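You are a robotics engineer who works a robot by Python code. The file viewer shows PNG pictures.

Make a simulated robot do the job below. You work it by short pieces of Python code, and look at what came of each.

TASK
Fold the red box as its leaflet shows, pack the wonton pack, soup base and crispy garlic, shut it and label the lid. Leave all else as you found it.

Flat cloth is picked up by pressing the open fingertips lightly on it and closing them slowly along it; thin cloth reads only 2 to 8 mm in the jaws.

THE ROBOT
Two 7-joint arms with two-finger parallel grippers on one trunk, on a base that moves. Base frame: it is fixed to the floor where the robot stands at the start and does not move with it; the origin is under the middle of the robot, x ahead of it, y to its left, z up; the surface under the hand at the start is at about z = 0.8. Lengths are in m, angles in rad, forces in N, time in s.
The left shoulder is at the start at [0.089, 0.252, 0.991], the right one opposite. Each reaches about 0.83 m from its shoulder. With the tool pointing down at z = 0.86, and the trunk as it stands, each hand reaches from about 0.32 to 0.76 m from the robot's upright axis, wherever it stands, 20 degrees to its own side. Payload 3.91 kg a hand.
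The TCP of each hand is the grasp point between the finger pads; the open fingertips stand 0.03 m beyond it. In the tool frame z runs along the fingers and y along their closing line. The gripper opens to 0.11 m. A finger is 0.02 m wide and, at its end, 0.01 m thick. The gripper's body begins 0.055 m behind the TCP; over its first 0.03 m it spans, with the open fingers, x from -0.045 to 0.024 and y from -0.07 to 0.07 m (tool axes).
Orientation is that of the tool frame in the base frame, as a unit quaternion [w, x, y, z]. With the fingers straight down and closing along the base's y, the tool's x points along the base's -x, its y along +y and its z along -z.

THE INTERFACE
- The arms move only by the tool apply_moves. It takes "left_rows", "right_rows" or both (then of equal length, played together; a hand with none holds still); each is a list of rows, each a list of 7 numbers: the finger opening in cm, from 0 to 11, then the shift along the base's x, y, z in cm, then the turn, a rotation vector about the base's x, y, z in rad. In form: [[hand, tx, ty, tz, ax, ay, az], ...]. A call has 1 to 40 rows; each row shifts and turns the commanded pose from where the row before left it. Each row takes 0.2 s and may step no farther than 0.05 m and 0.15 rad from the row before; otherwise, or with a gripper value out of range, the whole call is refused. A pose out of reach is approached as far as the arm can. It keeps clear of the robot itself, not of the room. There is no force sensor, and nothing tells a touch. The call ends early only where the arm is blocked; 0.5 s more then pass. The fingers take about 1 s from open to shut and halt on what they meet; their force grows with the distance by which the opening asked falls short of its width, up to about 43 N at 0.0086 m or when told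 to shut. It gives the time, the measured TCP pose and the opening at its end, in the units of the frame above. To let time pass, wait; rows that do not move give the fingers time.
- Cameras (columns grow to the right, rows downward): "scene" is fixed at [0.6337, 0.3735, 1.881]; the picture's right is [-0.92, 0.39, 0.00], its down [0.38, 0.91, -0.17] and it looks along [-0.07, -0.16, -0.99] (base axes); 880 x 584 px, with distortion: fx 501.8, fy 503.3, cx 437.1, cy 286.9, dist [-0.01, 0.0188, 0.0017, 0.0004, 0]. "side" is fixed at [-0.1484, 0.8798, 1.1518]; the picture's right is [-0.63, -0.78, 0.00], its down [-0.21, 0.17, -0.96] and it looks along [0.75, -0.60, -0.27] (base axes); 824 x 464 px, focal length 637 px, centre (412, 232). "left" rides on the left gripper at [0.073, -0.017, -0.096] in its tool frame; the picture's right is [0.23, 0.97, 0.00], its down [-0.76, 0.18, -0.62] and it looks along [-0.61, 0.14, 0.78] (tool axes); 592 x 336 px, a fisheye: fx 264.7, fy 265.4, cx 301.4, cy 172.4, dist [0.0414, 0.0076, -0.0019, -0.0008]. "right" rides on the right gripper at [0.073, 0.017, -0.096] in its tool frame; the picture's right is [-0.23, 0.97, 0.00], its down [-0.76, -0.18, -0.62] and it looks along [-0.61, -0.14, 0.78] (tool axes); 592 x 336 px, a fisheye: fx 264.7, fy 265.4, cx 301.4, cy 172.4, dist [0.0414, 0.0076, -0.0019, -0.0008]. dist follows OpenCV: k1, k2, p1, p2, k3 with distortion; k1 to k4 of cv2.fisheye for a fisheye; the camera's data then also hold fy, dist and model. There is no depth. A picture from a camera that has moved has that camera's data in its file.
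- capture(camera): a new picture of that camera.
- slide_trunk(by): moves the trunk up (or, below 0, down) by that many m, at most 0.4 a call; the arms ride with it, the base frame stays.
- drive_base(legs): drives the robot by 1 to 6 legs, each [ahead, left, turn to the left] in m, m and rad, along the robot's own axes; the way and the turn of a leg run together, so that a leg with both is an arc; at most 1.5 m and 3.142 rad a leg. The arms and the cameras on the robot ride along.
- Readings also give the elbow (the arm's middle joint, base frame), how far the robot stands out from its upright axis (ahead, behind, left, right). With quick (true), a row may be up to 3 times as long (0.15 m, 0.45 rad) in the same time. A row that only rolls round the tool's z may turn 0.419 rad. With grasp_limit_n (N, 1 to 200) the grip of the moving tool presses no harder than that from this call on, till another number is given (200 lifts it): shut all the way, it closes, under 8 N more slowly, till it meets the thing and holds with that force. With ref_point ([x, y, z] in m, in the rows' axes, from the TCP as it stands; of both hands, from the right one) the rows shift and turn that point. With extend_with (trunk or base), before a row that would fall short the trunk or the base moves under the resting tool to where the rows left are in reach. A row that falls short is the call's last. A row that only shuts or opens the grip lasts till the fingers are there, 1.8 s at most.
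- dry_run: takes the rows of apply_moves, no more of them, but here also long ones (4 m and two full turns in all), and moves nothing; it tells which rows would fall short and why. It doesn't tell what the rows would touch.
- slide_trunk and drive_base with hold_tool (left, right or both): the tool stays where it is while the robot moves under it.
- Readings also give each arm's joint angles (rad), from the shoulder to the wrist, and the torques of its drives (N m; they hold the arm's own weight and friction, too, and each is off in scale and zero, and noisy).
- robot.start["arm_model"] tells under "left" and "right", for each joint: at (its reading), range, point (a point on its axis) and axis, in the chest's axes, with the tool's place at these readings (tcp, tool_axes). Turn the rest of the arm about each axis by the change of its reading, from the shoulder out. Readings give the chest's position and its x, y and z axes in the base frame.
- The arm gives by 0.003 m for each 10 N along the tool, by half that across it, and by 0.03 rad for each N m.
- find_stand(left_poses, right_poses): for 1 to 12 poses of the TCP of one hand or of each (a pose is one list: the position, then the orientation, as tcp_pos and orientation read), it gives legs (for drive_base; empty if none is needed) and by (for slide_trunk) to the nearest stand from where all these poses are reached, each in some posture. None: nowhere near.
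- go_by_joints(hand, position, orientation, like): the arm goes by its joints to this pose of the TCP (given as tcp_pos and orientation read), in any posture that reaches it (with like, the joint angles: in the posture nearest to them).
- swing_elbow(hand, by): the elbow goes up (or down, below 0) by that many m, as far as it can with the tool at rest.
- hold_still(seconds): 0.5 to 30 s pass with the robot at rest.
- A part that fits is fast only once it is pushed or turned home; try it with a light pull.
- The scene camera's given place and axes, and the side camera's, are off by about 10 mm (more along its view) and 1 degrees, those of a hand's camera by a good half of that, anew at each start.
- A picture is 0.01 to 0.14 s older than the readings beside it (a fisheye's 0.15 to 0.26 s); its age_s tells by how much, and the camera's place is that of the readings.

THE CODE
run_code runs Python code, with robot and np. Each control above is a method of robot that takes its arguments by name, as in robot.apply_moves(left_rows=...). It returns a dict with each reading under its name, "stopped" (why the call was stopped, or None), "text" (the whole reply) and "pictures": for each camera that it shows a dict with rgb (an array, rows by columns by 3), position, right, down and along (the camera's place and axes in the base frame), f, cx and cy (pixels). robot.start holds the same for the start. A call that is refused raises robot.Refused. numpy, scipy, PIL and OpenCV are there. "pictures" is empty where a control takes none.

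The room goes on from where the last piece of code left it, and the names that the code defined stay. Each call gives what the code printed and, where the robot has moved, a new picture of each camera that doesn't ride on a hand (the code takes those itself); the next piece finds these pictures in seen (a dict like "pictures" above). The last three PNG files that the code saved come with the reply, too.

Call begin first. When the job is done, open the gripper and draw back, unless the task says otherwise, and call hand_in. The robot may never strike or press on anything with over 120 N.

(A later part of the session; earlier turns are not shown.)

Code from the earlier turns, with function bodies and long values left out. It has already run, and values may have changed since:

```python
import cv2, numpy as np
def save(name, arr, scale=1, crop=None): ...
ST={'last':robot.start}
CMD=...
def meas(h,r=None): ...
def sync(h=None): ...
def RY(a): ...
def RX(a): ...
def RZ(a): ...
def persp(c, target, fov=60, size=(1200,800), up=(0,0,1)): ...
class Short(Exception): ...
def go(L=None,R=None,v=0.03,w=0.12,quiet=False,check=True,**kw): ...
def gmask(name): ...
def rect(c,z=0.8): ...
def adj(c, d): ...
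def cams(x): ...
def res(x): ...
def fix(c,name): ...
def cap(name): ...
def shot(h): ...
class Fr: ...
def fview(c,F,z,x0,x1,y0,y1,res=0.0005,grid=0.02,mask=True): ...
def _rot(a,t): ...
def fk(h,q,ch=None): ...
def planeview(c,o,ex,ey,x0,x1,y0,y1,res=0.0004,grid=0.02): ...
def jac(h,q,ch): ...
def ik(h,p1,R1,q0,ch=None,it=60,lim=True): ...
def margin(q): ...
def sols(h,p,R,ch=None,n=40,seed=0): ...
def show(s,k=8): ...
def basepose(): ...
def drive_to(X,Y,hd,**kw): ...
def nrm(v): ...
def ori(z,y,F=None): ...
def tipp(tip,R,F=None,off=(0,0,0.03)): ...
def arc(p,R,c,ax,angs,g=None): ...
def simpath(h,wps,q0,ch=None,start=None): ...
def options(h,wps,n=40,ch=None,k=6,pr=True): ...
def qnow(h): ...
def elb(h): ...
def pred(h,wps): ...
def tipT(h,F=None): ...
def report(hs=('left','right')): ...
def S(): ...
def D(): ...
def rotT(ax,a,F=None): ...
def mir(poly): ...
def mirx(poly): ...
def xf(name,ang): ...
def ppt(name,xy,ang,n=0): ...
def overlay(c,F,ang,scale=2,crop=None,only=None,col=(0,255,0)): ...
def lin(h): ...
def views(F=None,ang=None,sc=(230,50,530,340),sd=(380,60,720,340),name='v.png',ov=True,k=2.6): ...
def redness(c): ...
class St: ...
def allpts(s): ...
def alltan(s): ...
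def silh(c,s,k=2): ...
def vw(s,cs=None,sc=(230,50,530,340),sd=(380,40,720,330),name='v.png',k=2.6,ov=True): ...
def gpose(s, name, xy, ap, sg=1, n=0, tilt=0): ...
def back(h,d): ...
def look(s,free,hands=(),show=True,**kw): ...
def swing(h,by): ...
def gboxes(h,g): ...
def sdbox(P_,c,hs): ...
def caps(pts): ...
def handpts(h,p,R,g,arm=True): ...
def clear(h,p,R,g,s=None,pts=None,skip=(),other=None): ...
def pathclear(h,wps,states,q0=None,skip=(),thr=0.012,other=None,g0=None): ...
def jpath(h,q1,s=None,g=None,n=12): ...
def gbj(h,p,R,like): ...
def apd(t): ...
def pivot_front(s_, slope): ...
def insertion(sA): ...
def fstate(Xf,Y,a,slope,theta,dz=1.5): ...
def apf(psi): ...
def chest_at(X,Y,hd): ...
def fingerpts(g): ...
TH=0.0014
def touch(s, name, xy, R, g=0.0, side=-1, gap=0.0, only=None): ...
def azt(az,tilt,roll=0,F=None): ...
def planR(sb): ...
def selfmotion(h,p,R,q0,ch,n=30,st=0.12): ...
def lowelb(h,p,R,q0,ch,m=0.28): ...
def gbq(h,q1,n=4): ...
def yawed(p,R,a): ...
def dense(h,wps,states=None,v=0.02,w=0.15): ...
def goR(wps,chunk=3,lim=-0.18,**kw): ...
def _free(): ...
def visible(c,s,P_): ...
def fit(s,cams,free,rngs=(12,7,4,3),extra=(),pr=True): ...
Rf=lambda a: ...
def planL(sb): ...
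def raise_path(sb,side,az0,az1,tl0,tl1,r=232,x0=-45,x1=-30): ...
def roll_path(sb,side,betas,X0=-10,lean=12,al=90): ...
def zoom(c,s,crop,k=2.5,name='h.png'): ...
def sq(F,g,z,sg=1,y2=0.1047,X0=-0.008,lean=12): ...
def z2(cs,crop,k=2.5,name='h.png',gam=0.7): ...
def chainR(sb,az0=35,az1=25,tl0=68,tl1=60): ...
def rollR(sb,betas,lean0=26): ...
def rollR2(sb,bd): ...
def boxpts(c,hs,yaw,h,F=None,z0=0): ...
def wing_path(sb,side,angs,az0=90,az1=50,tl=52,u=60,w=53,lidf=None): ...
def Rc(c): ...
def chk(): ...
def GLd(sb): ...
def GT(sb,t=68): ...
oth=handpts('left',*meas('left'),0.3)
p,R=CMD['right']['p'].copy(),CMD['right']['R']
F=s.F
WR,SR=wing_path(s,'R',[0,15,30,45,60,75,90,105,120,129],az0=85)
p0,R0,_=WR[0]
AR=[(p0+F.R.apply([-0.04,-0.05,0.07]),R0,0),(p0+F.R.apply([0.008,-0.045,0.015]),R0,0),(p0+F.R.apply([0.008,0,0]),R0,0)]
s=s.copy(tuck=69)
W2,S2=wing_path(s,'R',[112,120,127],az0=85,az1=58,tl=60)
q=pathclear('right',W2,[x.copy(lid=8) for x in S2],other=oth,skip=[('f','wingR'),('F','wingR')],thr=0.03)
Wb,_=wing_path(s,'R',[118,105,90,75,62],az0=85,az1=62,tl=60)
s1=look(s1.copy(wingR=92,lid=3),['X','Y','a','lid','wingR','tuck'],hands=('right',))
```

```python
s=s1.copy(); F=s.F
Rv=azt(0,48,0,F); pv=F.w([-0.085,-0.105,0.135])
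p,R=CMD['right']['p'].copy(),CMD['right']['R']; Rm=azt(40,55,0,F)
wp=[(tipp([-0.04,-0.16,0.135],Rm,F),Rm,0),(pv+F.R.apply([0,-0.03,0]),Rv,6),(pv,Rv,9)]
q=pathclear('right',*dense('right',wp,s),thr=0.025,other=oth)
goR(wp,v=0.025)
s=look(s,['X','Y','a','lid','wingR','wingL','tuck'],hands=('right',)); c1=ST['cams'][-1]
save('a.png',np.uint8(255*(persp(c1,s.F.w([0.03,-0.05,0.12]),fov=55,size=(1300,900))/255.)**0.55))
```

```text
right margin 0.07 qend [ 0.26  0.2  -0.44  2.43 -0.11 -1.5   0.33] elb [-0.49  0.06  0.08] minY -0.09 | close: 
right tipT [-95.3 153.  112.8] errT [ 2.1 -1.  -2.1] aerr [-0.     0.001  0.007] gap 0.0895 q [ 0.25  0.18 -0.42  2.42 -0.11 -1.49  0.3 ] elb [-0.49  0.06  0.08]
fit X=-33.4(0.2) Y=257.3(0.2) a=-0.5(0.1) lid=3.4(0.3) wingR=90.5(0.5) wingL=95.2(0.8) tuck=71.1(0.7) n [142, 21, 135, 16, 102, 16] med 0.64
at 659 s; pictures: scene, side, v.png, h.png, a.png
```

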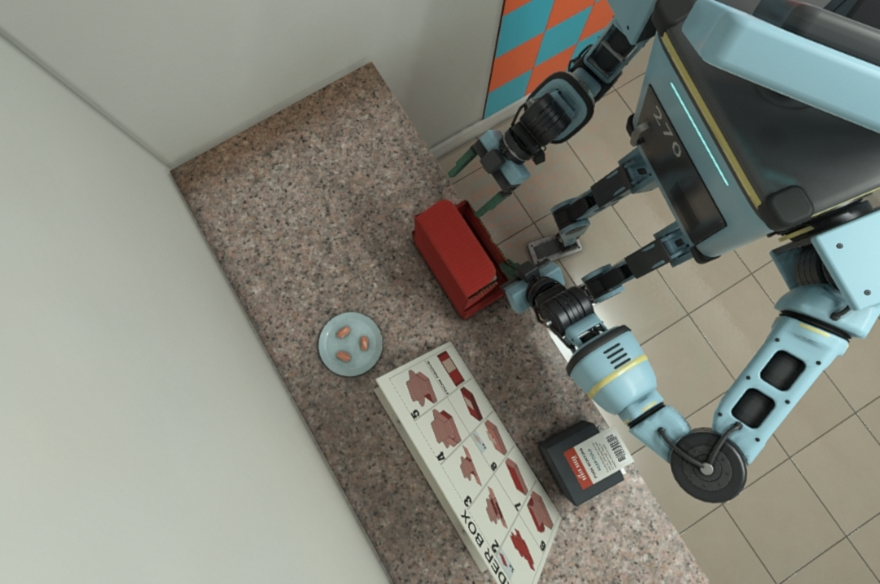

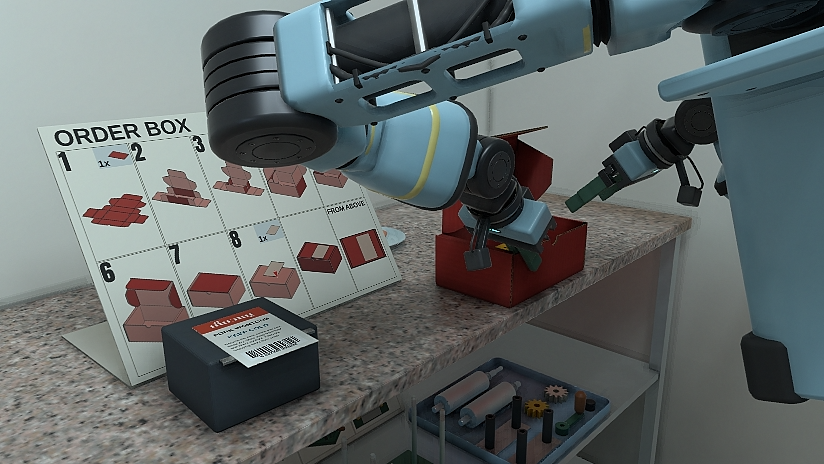

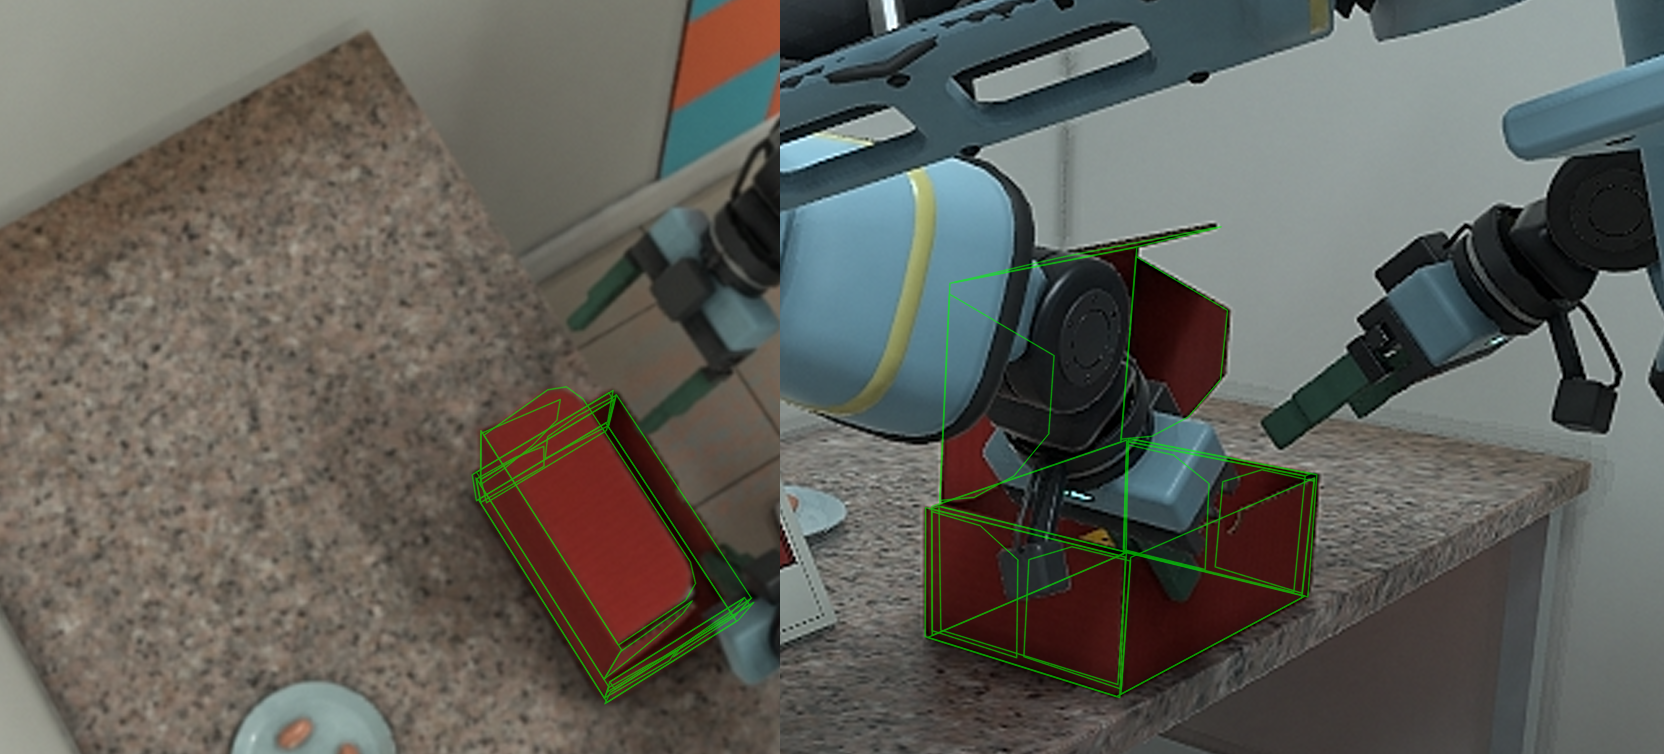

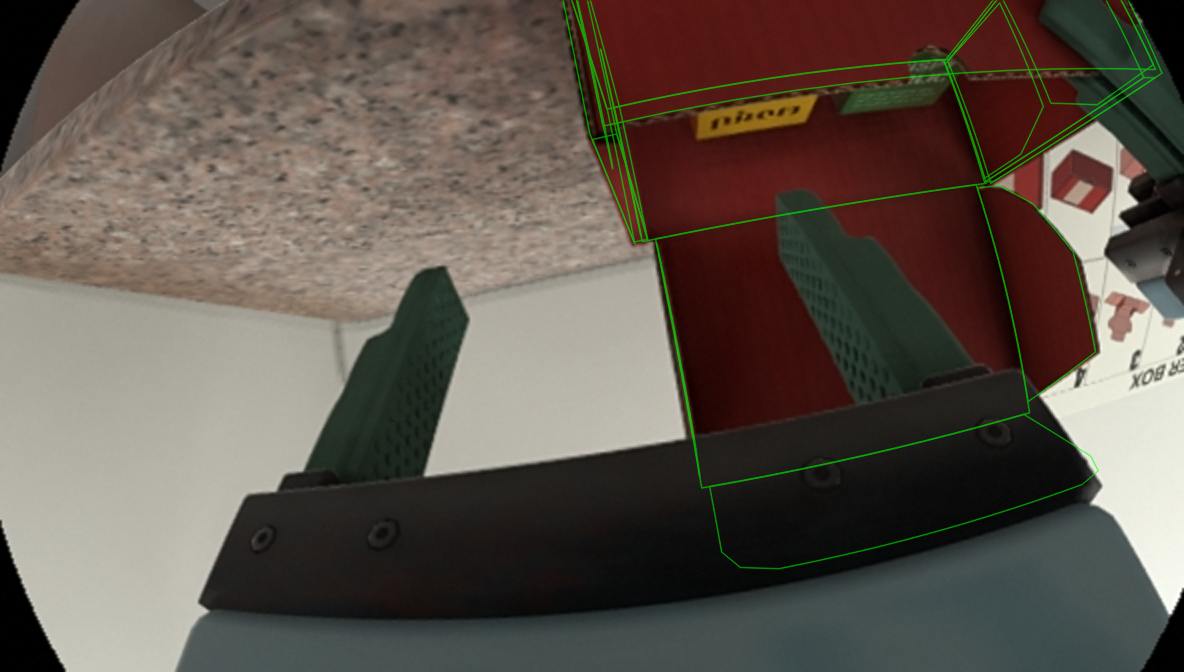

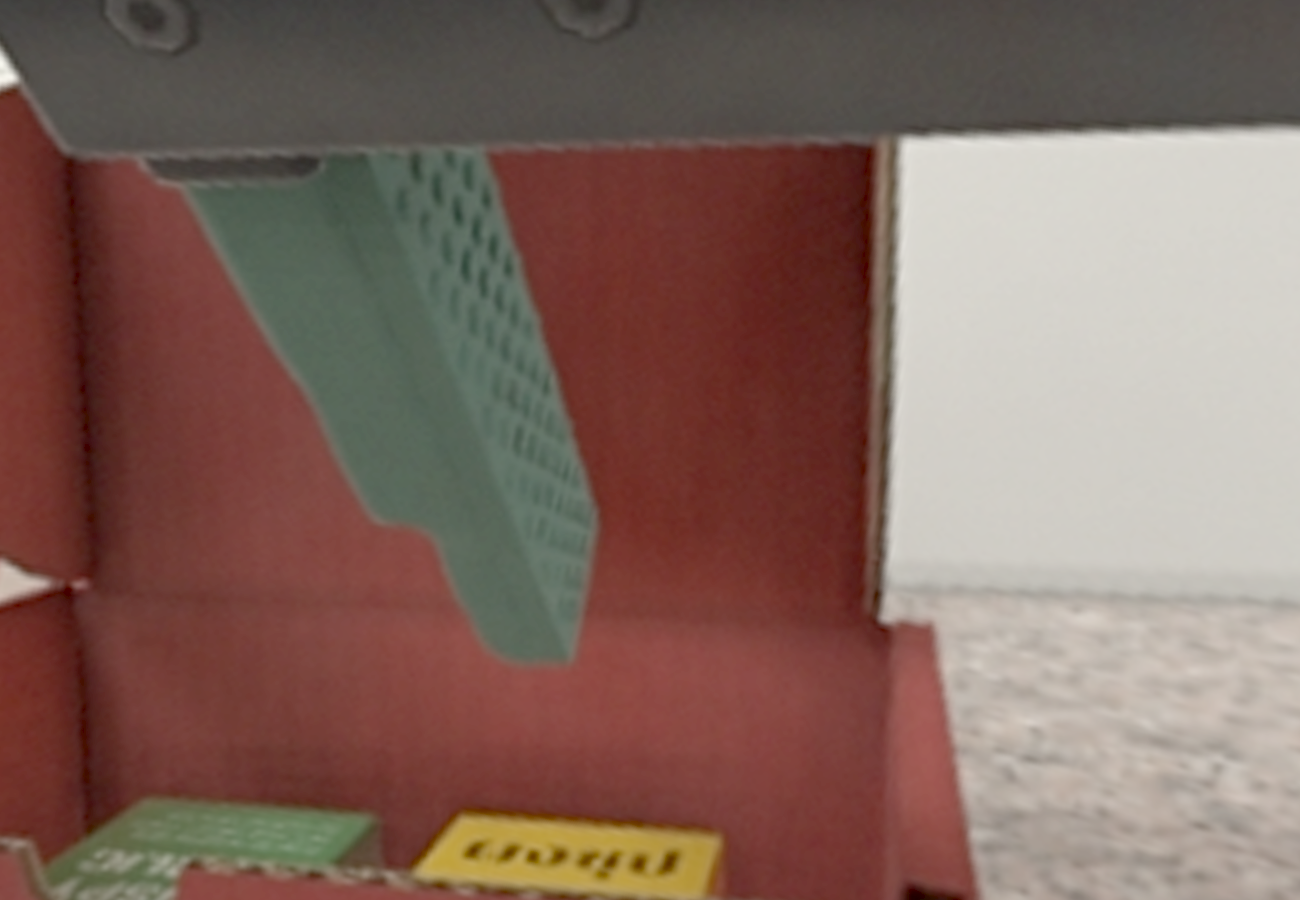

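```python
def outn(x,name):
    M,t=xf(name,x.d); return -(x.F.R.as_matrix()@M)[:,2]
def straddle(sb,lam,tau,slope=None,g=None,b=30,a=46,Y=-35,lean=55,gapA=0.0,gapB=0.0):
    x=sb.copy(lid=lam,tuck=tau); Fx=x.F
    PA=x.pt('lid',(270-b,Y))+outn(x,'lid')*(TH+gapA); PB=x.pt('tuck',(270+a,Y))+outn(x,'tuck')*(TH+gapB)
    d=Fx.R.inv().apply(PB-PA); sl=np.degrees(np.arctan2(d[2],-d[0])) if slope is None else slope
    gg=np.linalg.norm(d)*100 if g is None else g
    yv=np.array([-np.cos(np.radians(sl)),0,np.sin(np.radians(sl))]); nv=np.array([yv[2],0,-yv[0]])
    zv=-nv*np.cos(np.radians(lean))+np.array([0,1,0])*np.sin(np.radians(lean))
    R=ori(zv,yv,Fx); p=PA-R.apply([0.01,-gg/200,0.03])
    return (p,R,gg),x,sl
s=s.copy(lid=3.4); F=s.F
P1=[straddle(s,l,71,slope=sl,g=10.6) for l,sl in ((3.4,22),(10,20),(17,18),(24,15),(31,12),(38,9))]
P2=[straddle(s,l,t) for l,t in ((38,72),(40,80),(43,90),(46,100),(48,106),(50,110),(54,110),(58,110),(62,109))]
P3=[straddle(s,l,t,slope=sl,g=g) for l,t,sl,g in ((62,106,-32,5.2),(63,105,-20,5.8),(64,105,-8,6.4),(72,101,-10,6.6),(80,96,-13,6.6),(86,92,-15,6.6),(91,89,-16,6.6))]
for w,x,sl in P1+P2+P3:
    tip=x.F.l(x.pt('tuck',(342,0)))*1000
    print('lid %.0f tuck %.0f slope %.0f g %.2f tucktip'%(x.d['lid'],x.d['tuck'],sl,w[2]),np.round(tip,1))
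p0,R0,_=P1[0][0]
AC=[(F.w([-0.10,-0.16,0.18]),azt(30,52,0,F),10.6),(p0+F.R.apply([0.008,-0.085,0.03]),R0,10.6),(p0+F.R.apply([0.008,0,0.0]),R0,10.6)]
q=pathclear('right',*dense('right',AC,s),thr=0.02,other=oth)
sk=[('f-','lid'),('f+','tuck')]
for P_ in (P1,P2,P3): q=pathclear('right',[w for w,_,_ in P_],[x for _,x,_ in P_],q0=q,thr=0.012,skip=sk)
pl_,Rl_=meas('left')
for _,x,_ in P1+P2[:4]:
    r_=clear('left',pl_,Rl_,0.27,x,fk('left',qnow('left'))[2]); r_={k:v for k,v in r_.items() if k[1] in('wingL','tuck','lid')}
    k=min(r_,key=r_.get); print(x.d['lid'],x.d['tuck'],k,round(r_[k]*1000,1))
```

```text
lid 3 tuck 71 slope 22 g 10.60 tucktip [ -9.5  -0.  226.1]
lid 10 tuck 71 slope 20 g 10.60 tucktip [-25.9   0.  216.5]
lid 17 tuck 71 slope 18 g 10.60 tucktip [-42.   -0.  204.3]
lid 24 tuck 71 slope 15 g 10.60 tucktip [-56.4   0.  190.2]
lid 31 tuck 71 slope 12 g 10.60 tucktip [-69.    0.  174.5]
lid 38 tuck 71 slope 9 g 10.60 tucktip [-79.6   0.  157.4]
lid 38 tuck 72 slope 8 g 6.38 tucktip [-79.2  -0.  156.2]
lid 40 tuck 80 slope 1 g 6.09 tucktip [-77.5   0.  142. ]
lid 43 tuck 90 slope -9 g 5.69 tucktip [-73.    0.  124.4]
lid 46 tuck 100 slope -19 g 5.24 tucktip [-65.5   0.  109.1]
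lid 48 tuck 106 slope -25 g 4.96 tucktip [-59.9  -0.  100.8]
lid 50 tuck 110 slope -30 g 4.77 tucktip [-55.9  -0.   94.4]
lid 54 tuck 110 slope -34 g 4.77 tucktip [-56.7   0.   85.9]
lid 58 tuck 110 slope -38 g 4.77 tucktip [-56.9   0.   77.4]
lid 62 tuck 109 slope -42 g 4.82 tucktip [-57.7  -0.   69. ]
lid 62 tuck 106 slope -32 g 5.20 tucktip [-61.4  -0.   69.7]
lid 63 tuck 105 slope -20 g 5.80 tucktip [-62.4  -0.   67.8]
lid 64 tuck 105 slope -8 g 6.40 tucktip [-62.2  -0.   65.5]
lid 72 tuck 101 slope -10 g 6.60 tucktip [-64.1   0.   48.3]
lid 80 tuck 96 slope -13 g 6.60 tucktip [-64.8   0.   30.8]
lid 86 tuck 92 slope -15 g 6.60 tucktip [-64.   -0.   17.5]
lid 91 tuck 89 slope -16 g 6.60 tucktip [-61.9  -0.    6.3]
right margin 0.02 qend [ 1.16  0.29 -0.5   1.33  1.66 -1.78 -0.75] elb [-0.25 -0.01  0.22] minY -0.10 | close: f-/lid 10@16, f-/wingR 12@13, f+/tuck 13@16, F+/tuck 13@16, f-/tuck 15@13, F-/lid 17@16, F-/wingR 18@14, F-/tuck 18@14
right margin 0.23 qend [ 0.89  0.42 -0.45  1.76  1.58 -1.64 -0.8 ] elb [-0.32 -0.04  0.17] minY -0.04 | close: F-/lid 9@0
right margin 0.37 qend [ 0.47  0.48 -0.35  2.01  1.31 -1.11 -1.62] elb [-0.44 -0.04  0.12] minY -0.05 | close: F-/lid 7@6, F-/tuck 11@7, f-/tuck 11@7, f+/front 12@8
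right margin 0.51 qend [ 0.55  0.48 -0.41  1.9   1.37 -1.31 -1.31] elb [-0.42 -0.04  0.13] minY -0.05 | close: F-/lid 10@0
3.4 71 ('rail', 'wingL') 9.1
10 71 ('rail', 'wingL') 9.0
17 71 ('rail', 'wingL') 8.1
24 71 ('rail', 'wingL') 7.4
31 71 ('rail', 'wingL') 6.5
38 71 ('blk', 'tuck') 1.9
38 72 ('blk', 'tuck') 1.3
40 80 ('blk', 'tuck') -6.4
43 90 ('blk', 'tuck') -0.6
46 100 ('F+', 'wingL') 1.7
at 659 s; pictures: none, as the robot has not moved
```

```python
P1=[straddle(s,3.4,71,slope=32,g=8.0)]+[straddle(s,l,t) for l,t in ((7,73),(10,82),(14,90),(19,95),(25,98))]
P2=[straddle(s,l,t) for l,t in ((31,100),(37,102),(43,105),(48,108),(52,109))]
for w,x,sl in P1+P2:
    r_=clear('left',pl_,Rl_,0.27,x,fk('left',qnow('left'))[2]); r_={k:v for k,v in r_.items() if k[1] in('wingL','tuck','lid')}; k=min(r_,key=r_.get)
    print('lid %.0f tuck %.0f slope %.0f g %.2f tucktip'%(x.d['lid'],x.d['tuck'],sl,w[2]),np.round(x.F.l(x.pt('tuck',(342,0)))*1000,1),k,round(r_[k]*1000,1))
p0,R0,_=P1[0][0]
AC=[(F.w([-0.10,-0.16,0.18]),azt(30,52,0,F),9.5),(p0+F.R.apply([0.006,-0.09,0.03]),R0,9.5),(p0+F.R.apply([0.006,-0.03,0.025]),R0,9.5),(p0+F.R.apply([0.006,0,0.0]),R0,9.5)]
q=pathclear('right',*dense('right',AC,s),thr=0.02,other=oth)
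for P_ in (P1,P2): q=pathclear('right',[w for w,_,_ in P_],[x for _,x,_ in P_],q0=q,thr=0.012,skip=sk,other=oth)
goR(AC[:2],v=0.03); goR(AC[2:],v=0.015)
s1=look(s,['X','Y','a','lid','tuck'],hands=('right',))
```

```text
lid 3 tuck 71 slope 32 g 8.00 tucktip [ -9.5  -0.  226.1] ('rail', 'wingL') 9.1
lid 7 tuck 73 slope 38 g 6.35 tucktip [-19.1  -0.  218.6] ('rail', 'wingL') 8.7
lid 10 tuck 82 slope 30 g 6.01 tucktip [-26.9   0.  202.7] ('rail', 'wingL') 9.0
lid 14 tuck 90 slope 20 g 5.69 tucktip [-33.7   0.  186.1] ('rail', 'wingL') 8.2
lid 19 tuck 95 slope 12 g 5.47 tucktip [-40.3   0.  171.1] ('rail', 'wingL') 7.4
lid 25 tuck 98 slope 4 g 5.34 tucktip [-47.4  -0.  156.3] ('rail', 'wingL') 7.2
lid 31 tuck 100 slope -4 g 5.24 tucktip [-53.3   0.  142.1] ('blk', 'tuck') 3.9
lid 37 tuck 102 slope -11 g 5.15 tucktip [-57.4  -0.  127.6] ('blk', 'tuck') 4.9
lid 43 tuck 105 slope -20 g 5.01 tucktip [-58.6  -0.  112.3] ('F+', 'wingL') 3.4
lid 48 tuck 108 slope -27 g 4.87 tucktip [-57.6  -0.   99.7] ('F+', 'wingL') 0.9
lid 52 tuck 109 slope -32 g 4.82 tucktip [-57.6   0.   90.6] ('F+', 'tuck') -2.8
right margin 0.00 qend [ 1.24  0.22 -0.5   1.1   1.68 -1.86 -0.71] elb [-0.23  0.01  0.24] minY -0.09 | close: f+/tuck -0@18, f-/lid 14@18, F+/tuck 15@18, f-/wingR 15@14, f-/tuck 17@15
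right margin 0.10 qend [ 0.97  0.37 -0.45  1.63  1.53 -1.62 -0.93] elb [-0.3  -0.03  0.18] minY -0.03 | close: F-/lid 10@5, F+/tuck 11@0
right margin 0.45 qend [ 0.59  0.46 -0.36  1.98  1.33 -1.25 -1.41] elb [-0.41 -0.04  0.13] minY -0.04 | close: F-/lid 8@4, F-/tuck 11@4, f-/tuck 11@4
right tipT [  5.7 136.9 232.9] errT [ 1.4 -0.9 -1.5] aerr [ 0.003  0.001 -0.001] gap 0.0945 q [ 1.36  0.4  -0.6   1.    1.86 -1.93 -0.8 ] elb [-0.23 -0.05  0.28]
right tipT [  7.5 227.9 202.3] errT [ 2.2  0.1 -2. ] aerr [ 0.002  0.002 -0.005] gap 0.0945 q [ 1.31  0.3  -0.7   1.09  1.84 -1.75 -0.74] elb [-0.23 -0.01  0.26]
fit X=-34.3(0.3) Y=258.0(0.3) a=-0.9(0.1) lid=4.7(0.2) tuck=72.4(0.4) n [127, 22, 137, 17, 94, 4] med 0.54
at 666 s; pictures: scene, side, v.png, h.png
```

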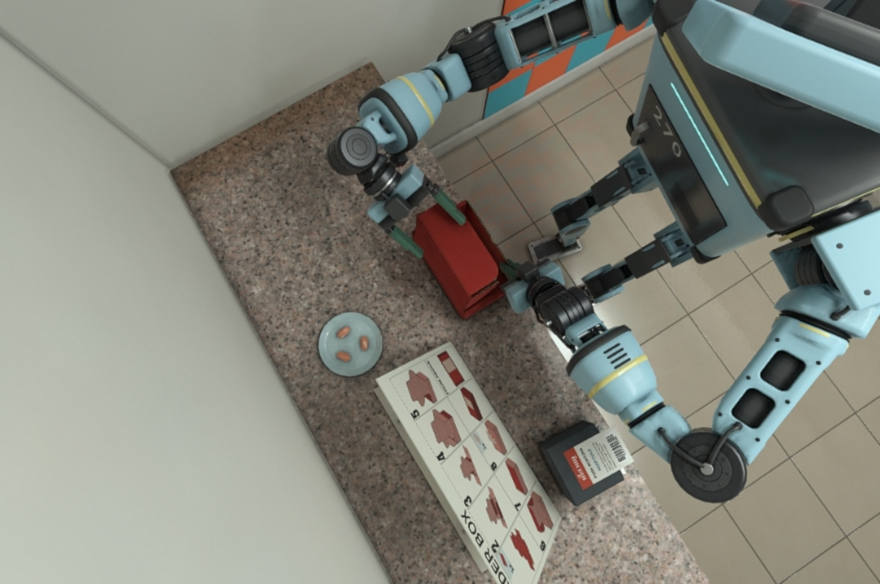

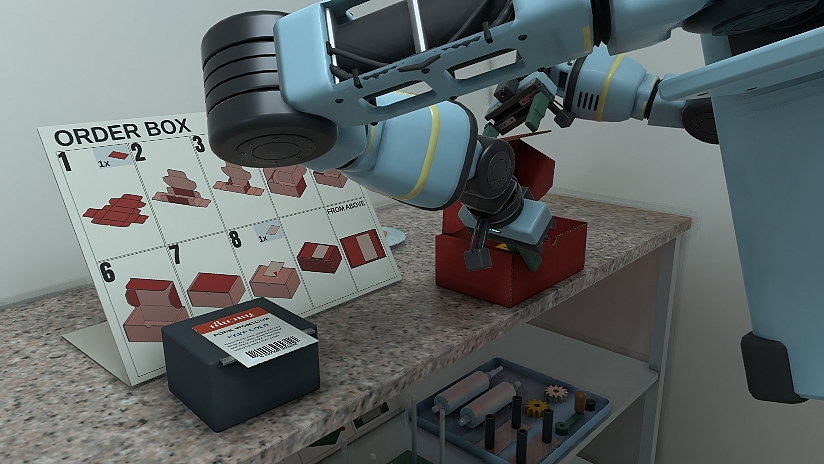

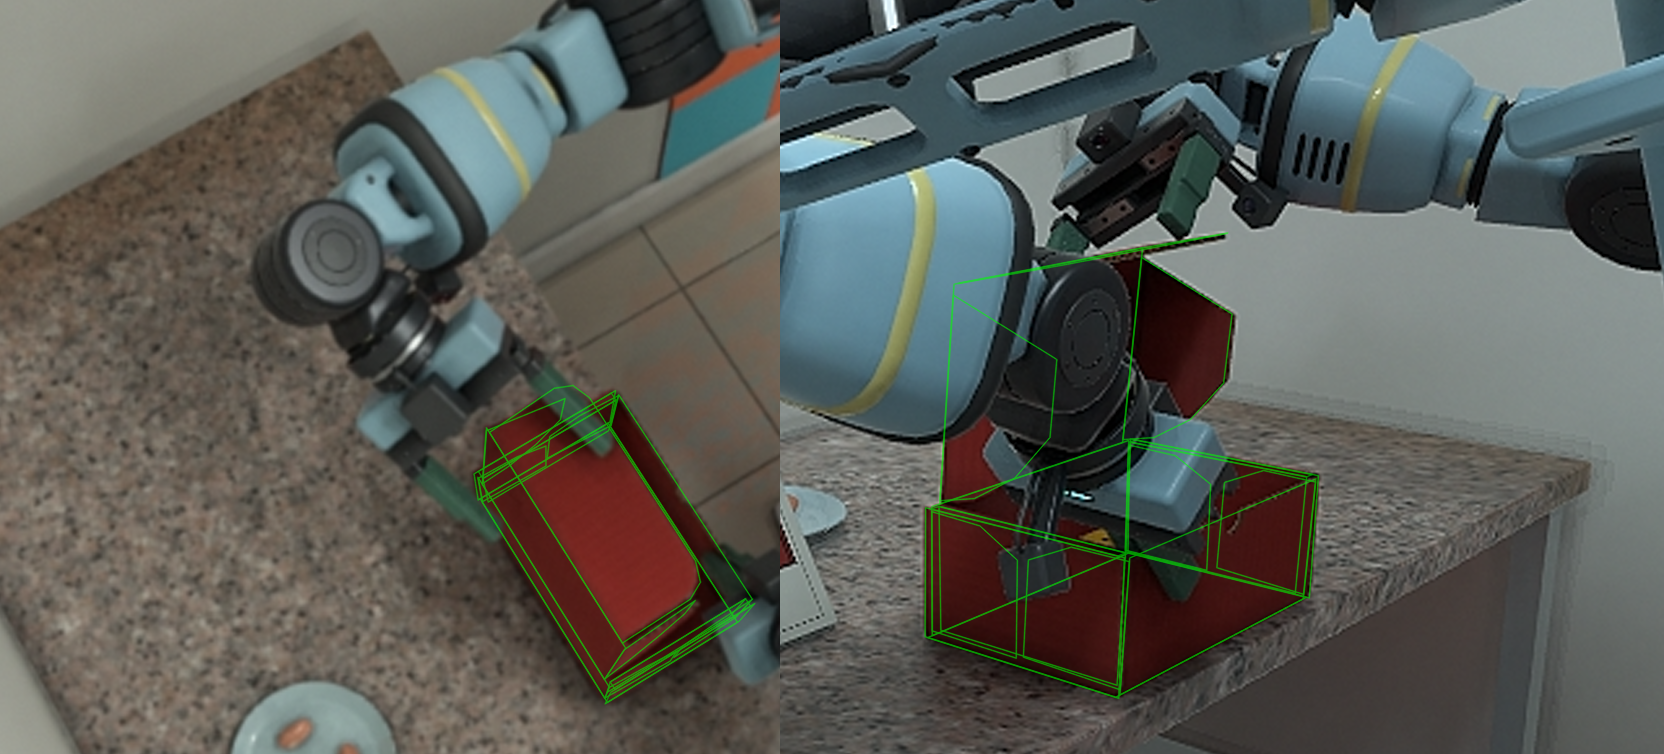

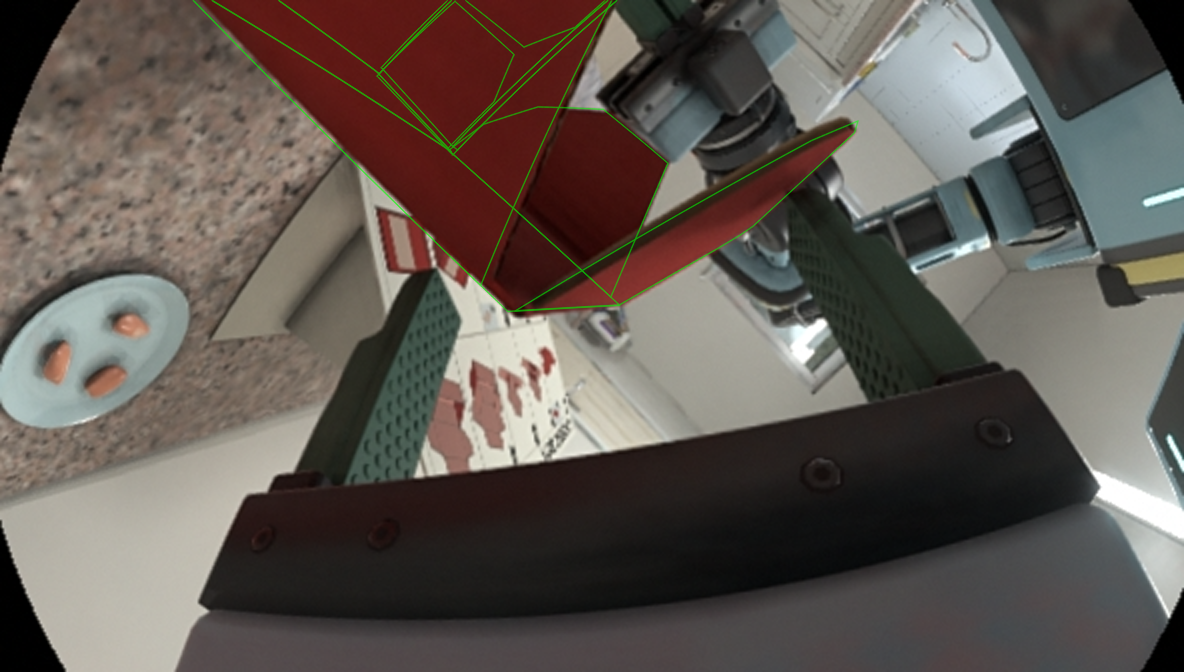

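```python
goR([w for w,_,_ in P1[1:4]],v=0.005,w=0.05)
s1=look(P1[3][1],['X','Y','a','lid','tuck'],hands=('right',),show=False)
goR([w for w,_,_ in P1[4:]],v=0.005,w=0.05)
s1=look(P1[-1][1],['X','Y','a','lid','tuck'],hands=('right','left'))
```

```text
right tipT [-10.8 227.6 191.5] errT [ 2.  -0.3  0.1] aerr [ 0.003 -0.001 -0.003] gap 0.0569 q [ 1.2   0.4  -0.69  1.35  1.79 -1.62 -0.81] elb [-0.26 -0.04  0.23]
fit X=-34.4(0.2) Y=258.1(0.3) a=-0.9(0.2) lid=13.6(0.2) tuck=91.6(0.3) n [133, 17, 139, 27, 88, 6] med 0.54
right tipT [-33.  227.7 176.9] errT [-0.2 -0.4 -1.1] aerr [ 0.003  0.001 -0.   ] gap 0.0539 q [ 1.05  0.5  -0.64  1.62  1.68 -1.46 -0.94] elb [-0.3  -0.07  0.21]
fit X=-34.7(0.2) Y=257.6(0.2) a=-1.1(0.1) lid=23.5(0.2) tuck=100.2(0.4) n [133, 17, 134, 29, 76, 3, 67, 6] med 0.49
at 672 s; pictures: scene, side, v.png, h.png
```

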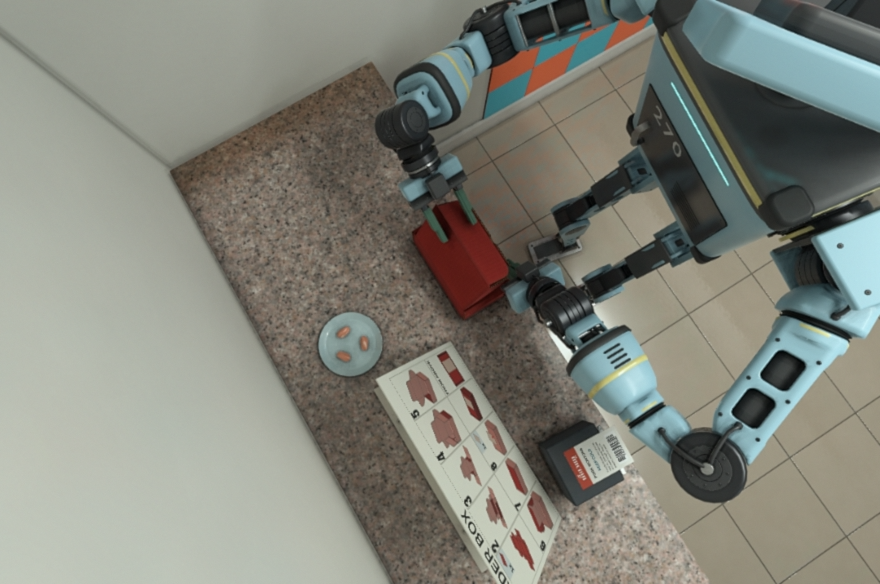

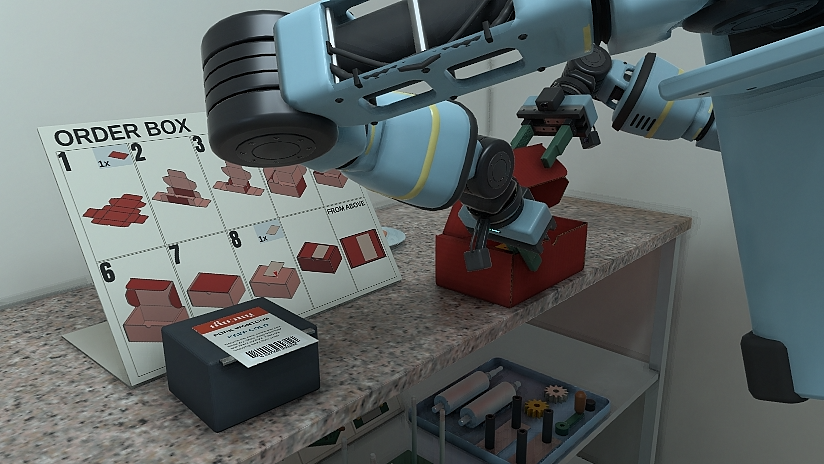

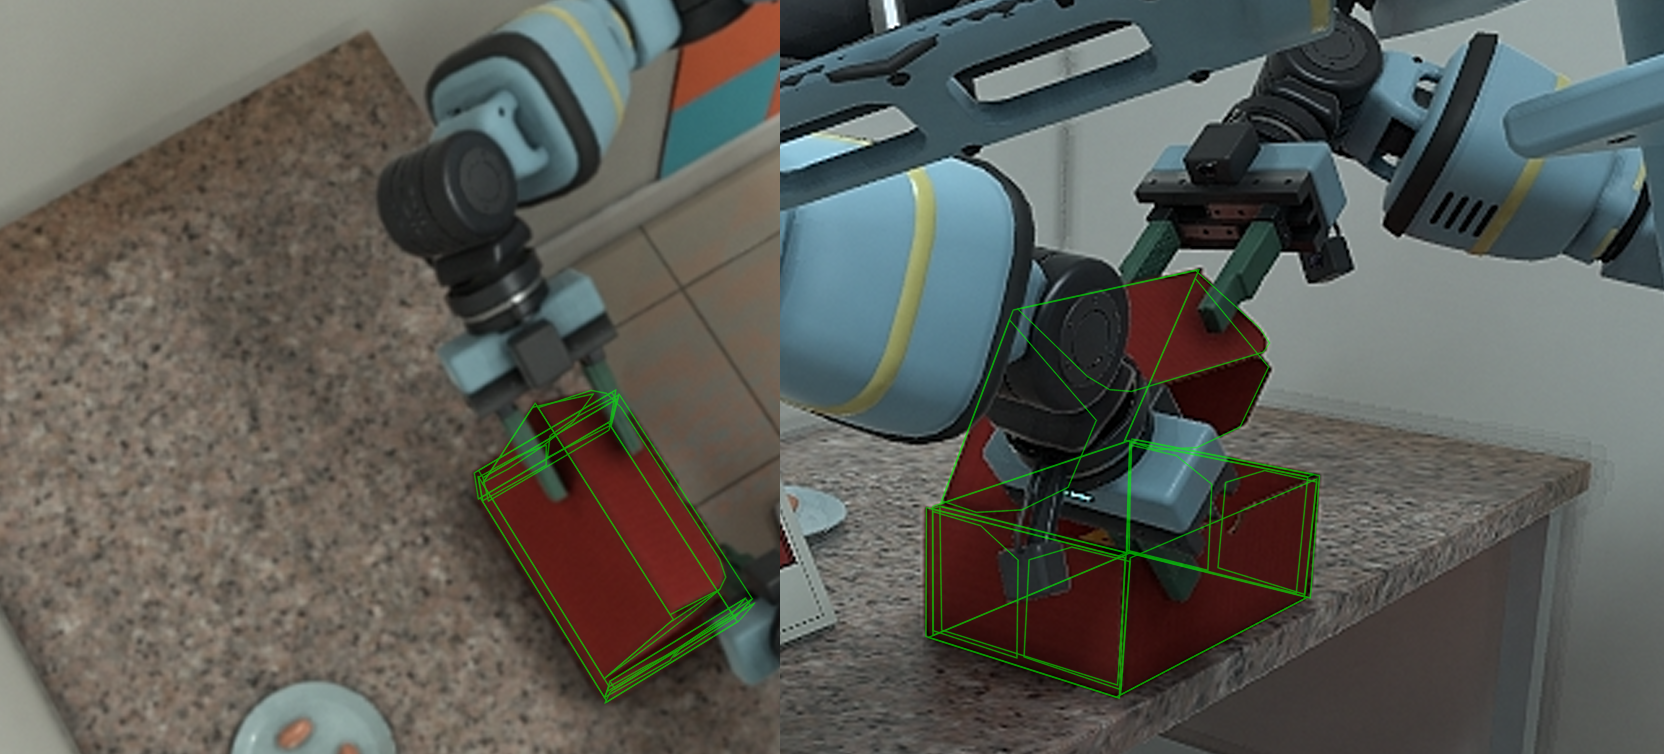

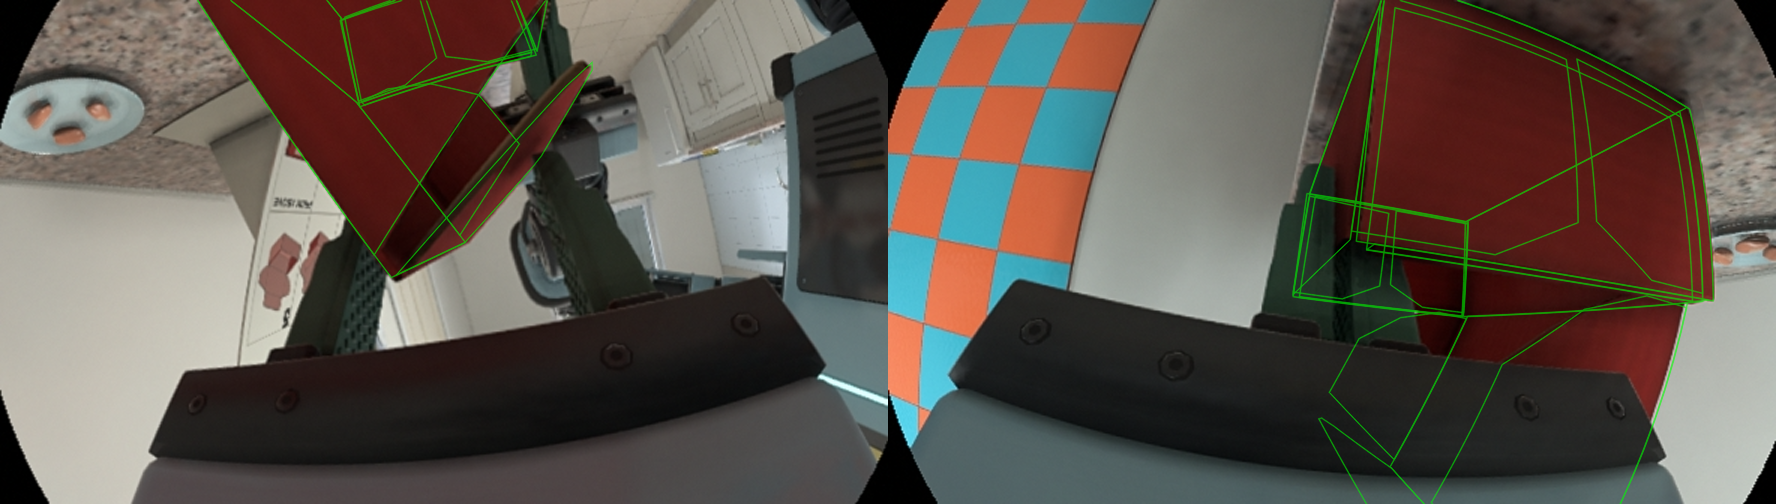

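```python
p,R=CMD['left']['p'].copy(),CMD['left']['R']
go(L=[(p,R,1.4)],quiet=True)
go(L=[(p-R.apply([0,0,0.03]),R,1.4)],v=0.008,quiet=True); go(L=[(p-R.apply([0,0,0.075]),R,1.4)],v=0.015,quiet=True)
Rv=azt(-85,52,0,F); pv=F.w([-0.05,0.165,0.125])
pathclear('left',*dense('left',[(pv,Rv,8)],s1),thr=0.03)
go(L=[(pv,Rv,8)],v=0.02)
s1=look(s1,['X','Y','a','lid','tuck','front','wingL'],hands=('right','left'))
```

```text
left margin 0.34 qend [ 1.62  1.03 -1.85  2.13  1.49 -0.35 -0.39] elb [-0.18  0.85  0.36] minY 0.82 | close: f+/wingL 25@0
left tipT [-78.7 398.3 106.9] errT [ 1.5 -1.   0.5] aerr [ 0.006  0.    -0.003] gap 0.0807 q [ 1.61  1.03 -1.83  2.13  1.49 -0.36 -0.39] elb [-0.18  0.85  0.35]
fit X=-34.4(0.2) Y=257.1(0.2) a=-0.9(0.1) lid=23.8(0.1) tuck=100.0(0.3) front=88.8(0.3) wingL=93.7(0.6) n [163, 21, 158, 47, 93, 4, 104, 5] med 0.52
at 676 s; pictures: scene, side, v.png, h.png
```

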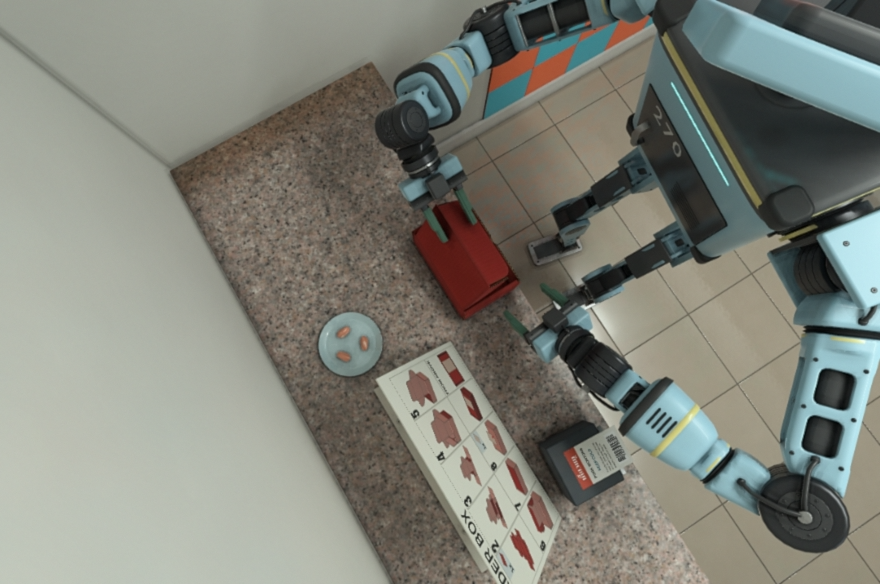

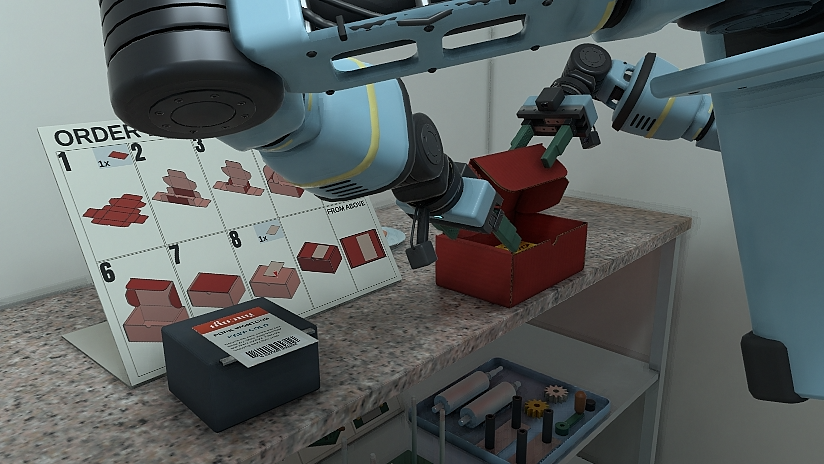

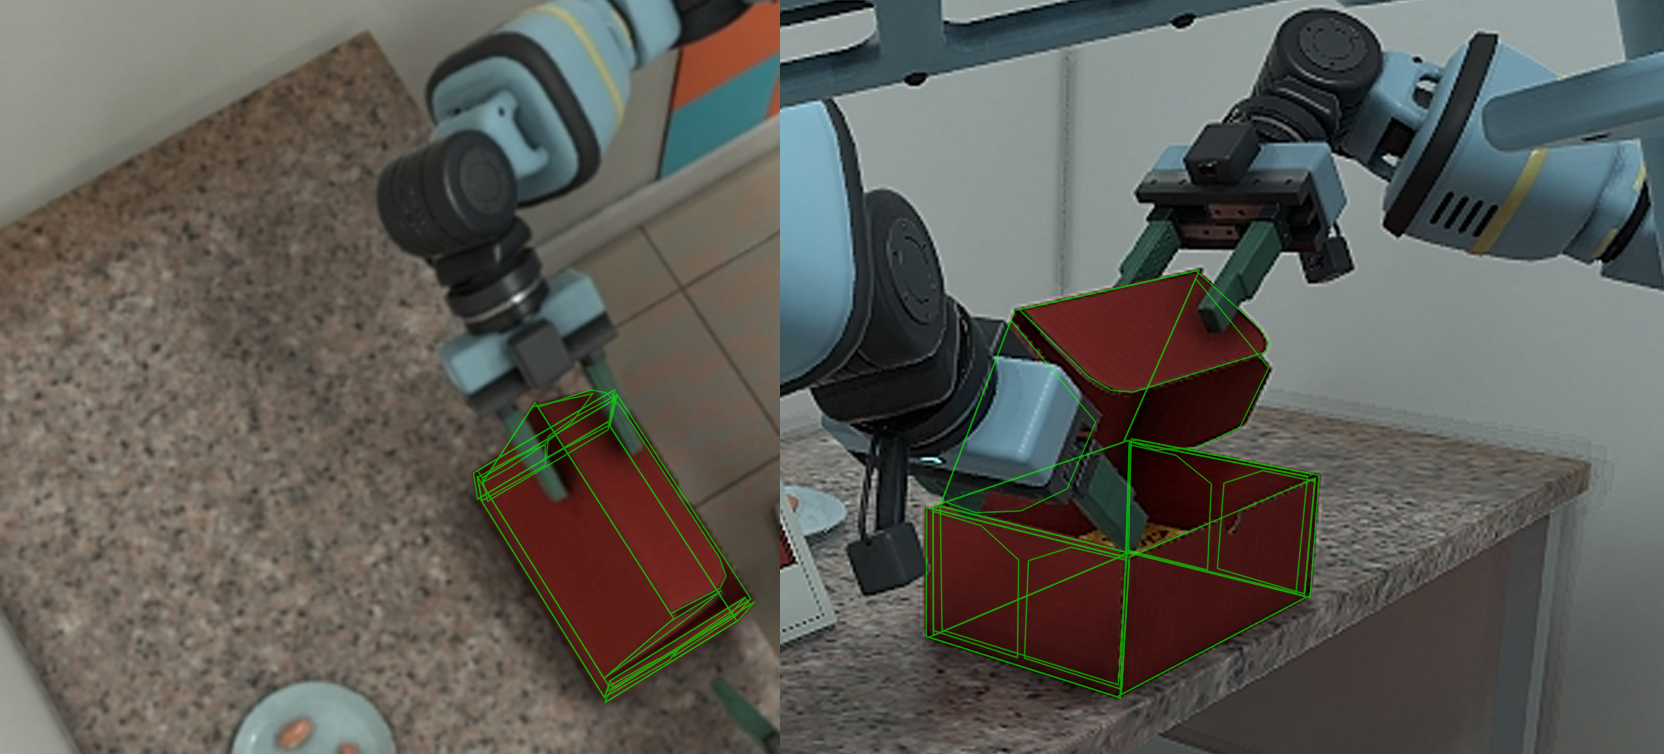

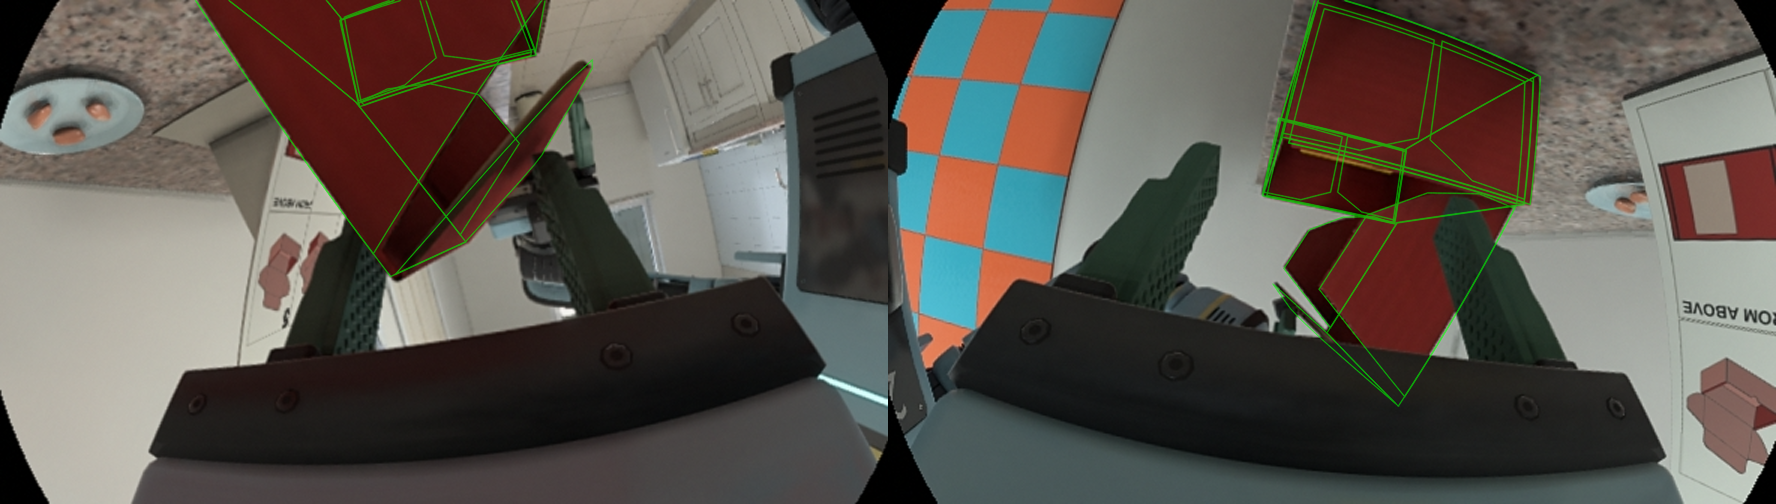

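```python
P2=[straddle(s,l,t) for l,t in ((31,99),(37,101),(43,103),(48,105),(52,106))]
goR([w for w,_,_ in P2[:2]],v=0.005,w=0.05)
s1=look(P2[1][1],['X','Y','a','lid','tuck'],hands=('right','left'),show=False)
assert abs(s1.d['X']-s.d['X'])<4 and s1.d['lid']>32
goR([w for w,_,_ in P2[2:]],v=0.005,w=0.05)
s1=look(P2[-1][1],['X','Y','a','lid','tuck','front'],hands=('right','left'))
print('tuck tip',np.round(s1.F.l(s1.pt('tuck',(342,0)))*1000,1),'front top',np.round(s1.F.l(s1.pt('front',(-142,0)))*1000,1))
c1=ST['cams'][-1]; save('a.png',np.uint8(255*(persp(c1,s.F.w([-0.04,0.05,0.09]),fov=45,size=(1200,800))/255.)**0.6))
```

```text
right tipT [-49.1 227.5 161. ] errT [ 2.3 -0.7 -0.3] aerr [-0.002  0.003 -0.001] gap 0.0522 q [ 0.91  0.57 -0.61  1.81  1.57 -1.3  -1.08] elb [-0.34 -0.08  0.19]
fit X=-34.3(0.2) Y=256.8(0.2) a=-1.0(0.1) lid=35.1(0.1) tuck=104.8(0.3) n [161, 15, 132, 46, 95, 6, 127, 13] med 0.59
right tipT [-67.  228.3 136.1] errT [ 1.4 -0.1  0.3] aerr [ 0.001 -0.003 -0.002] gap 0.0499 q [ 0.7   0.63 -0.56  1.97  1.44 -1.07 -1.34] elb [-0.39 -0.09  0.17]
fit X=-35.2(0.2) Y=256.8(0.2) a=-1.0(0.1) lid=51.0(0.1) tuck=110.1(0.3) front=89.4(0.2) n [155, 6, 118, 27, 71, 11, 107, 17] med 0.46
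tuck tip [-56.   -0.   92.2] front top [-65.8  -0.   78.2]
at 681 s; pictures: scene, side, v.png, h.png, a.png
```

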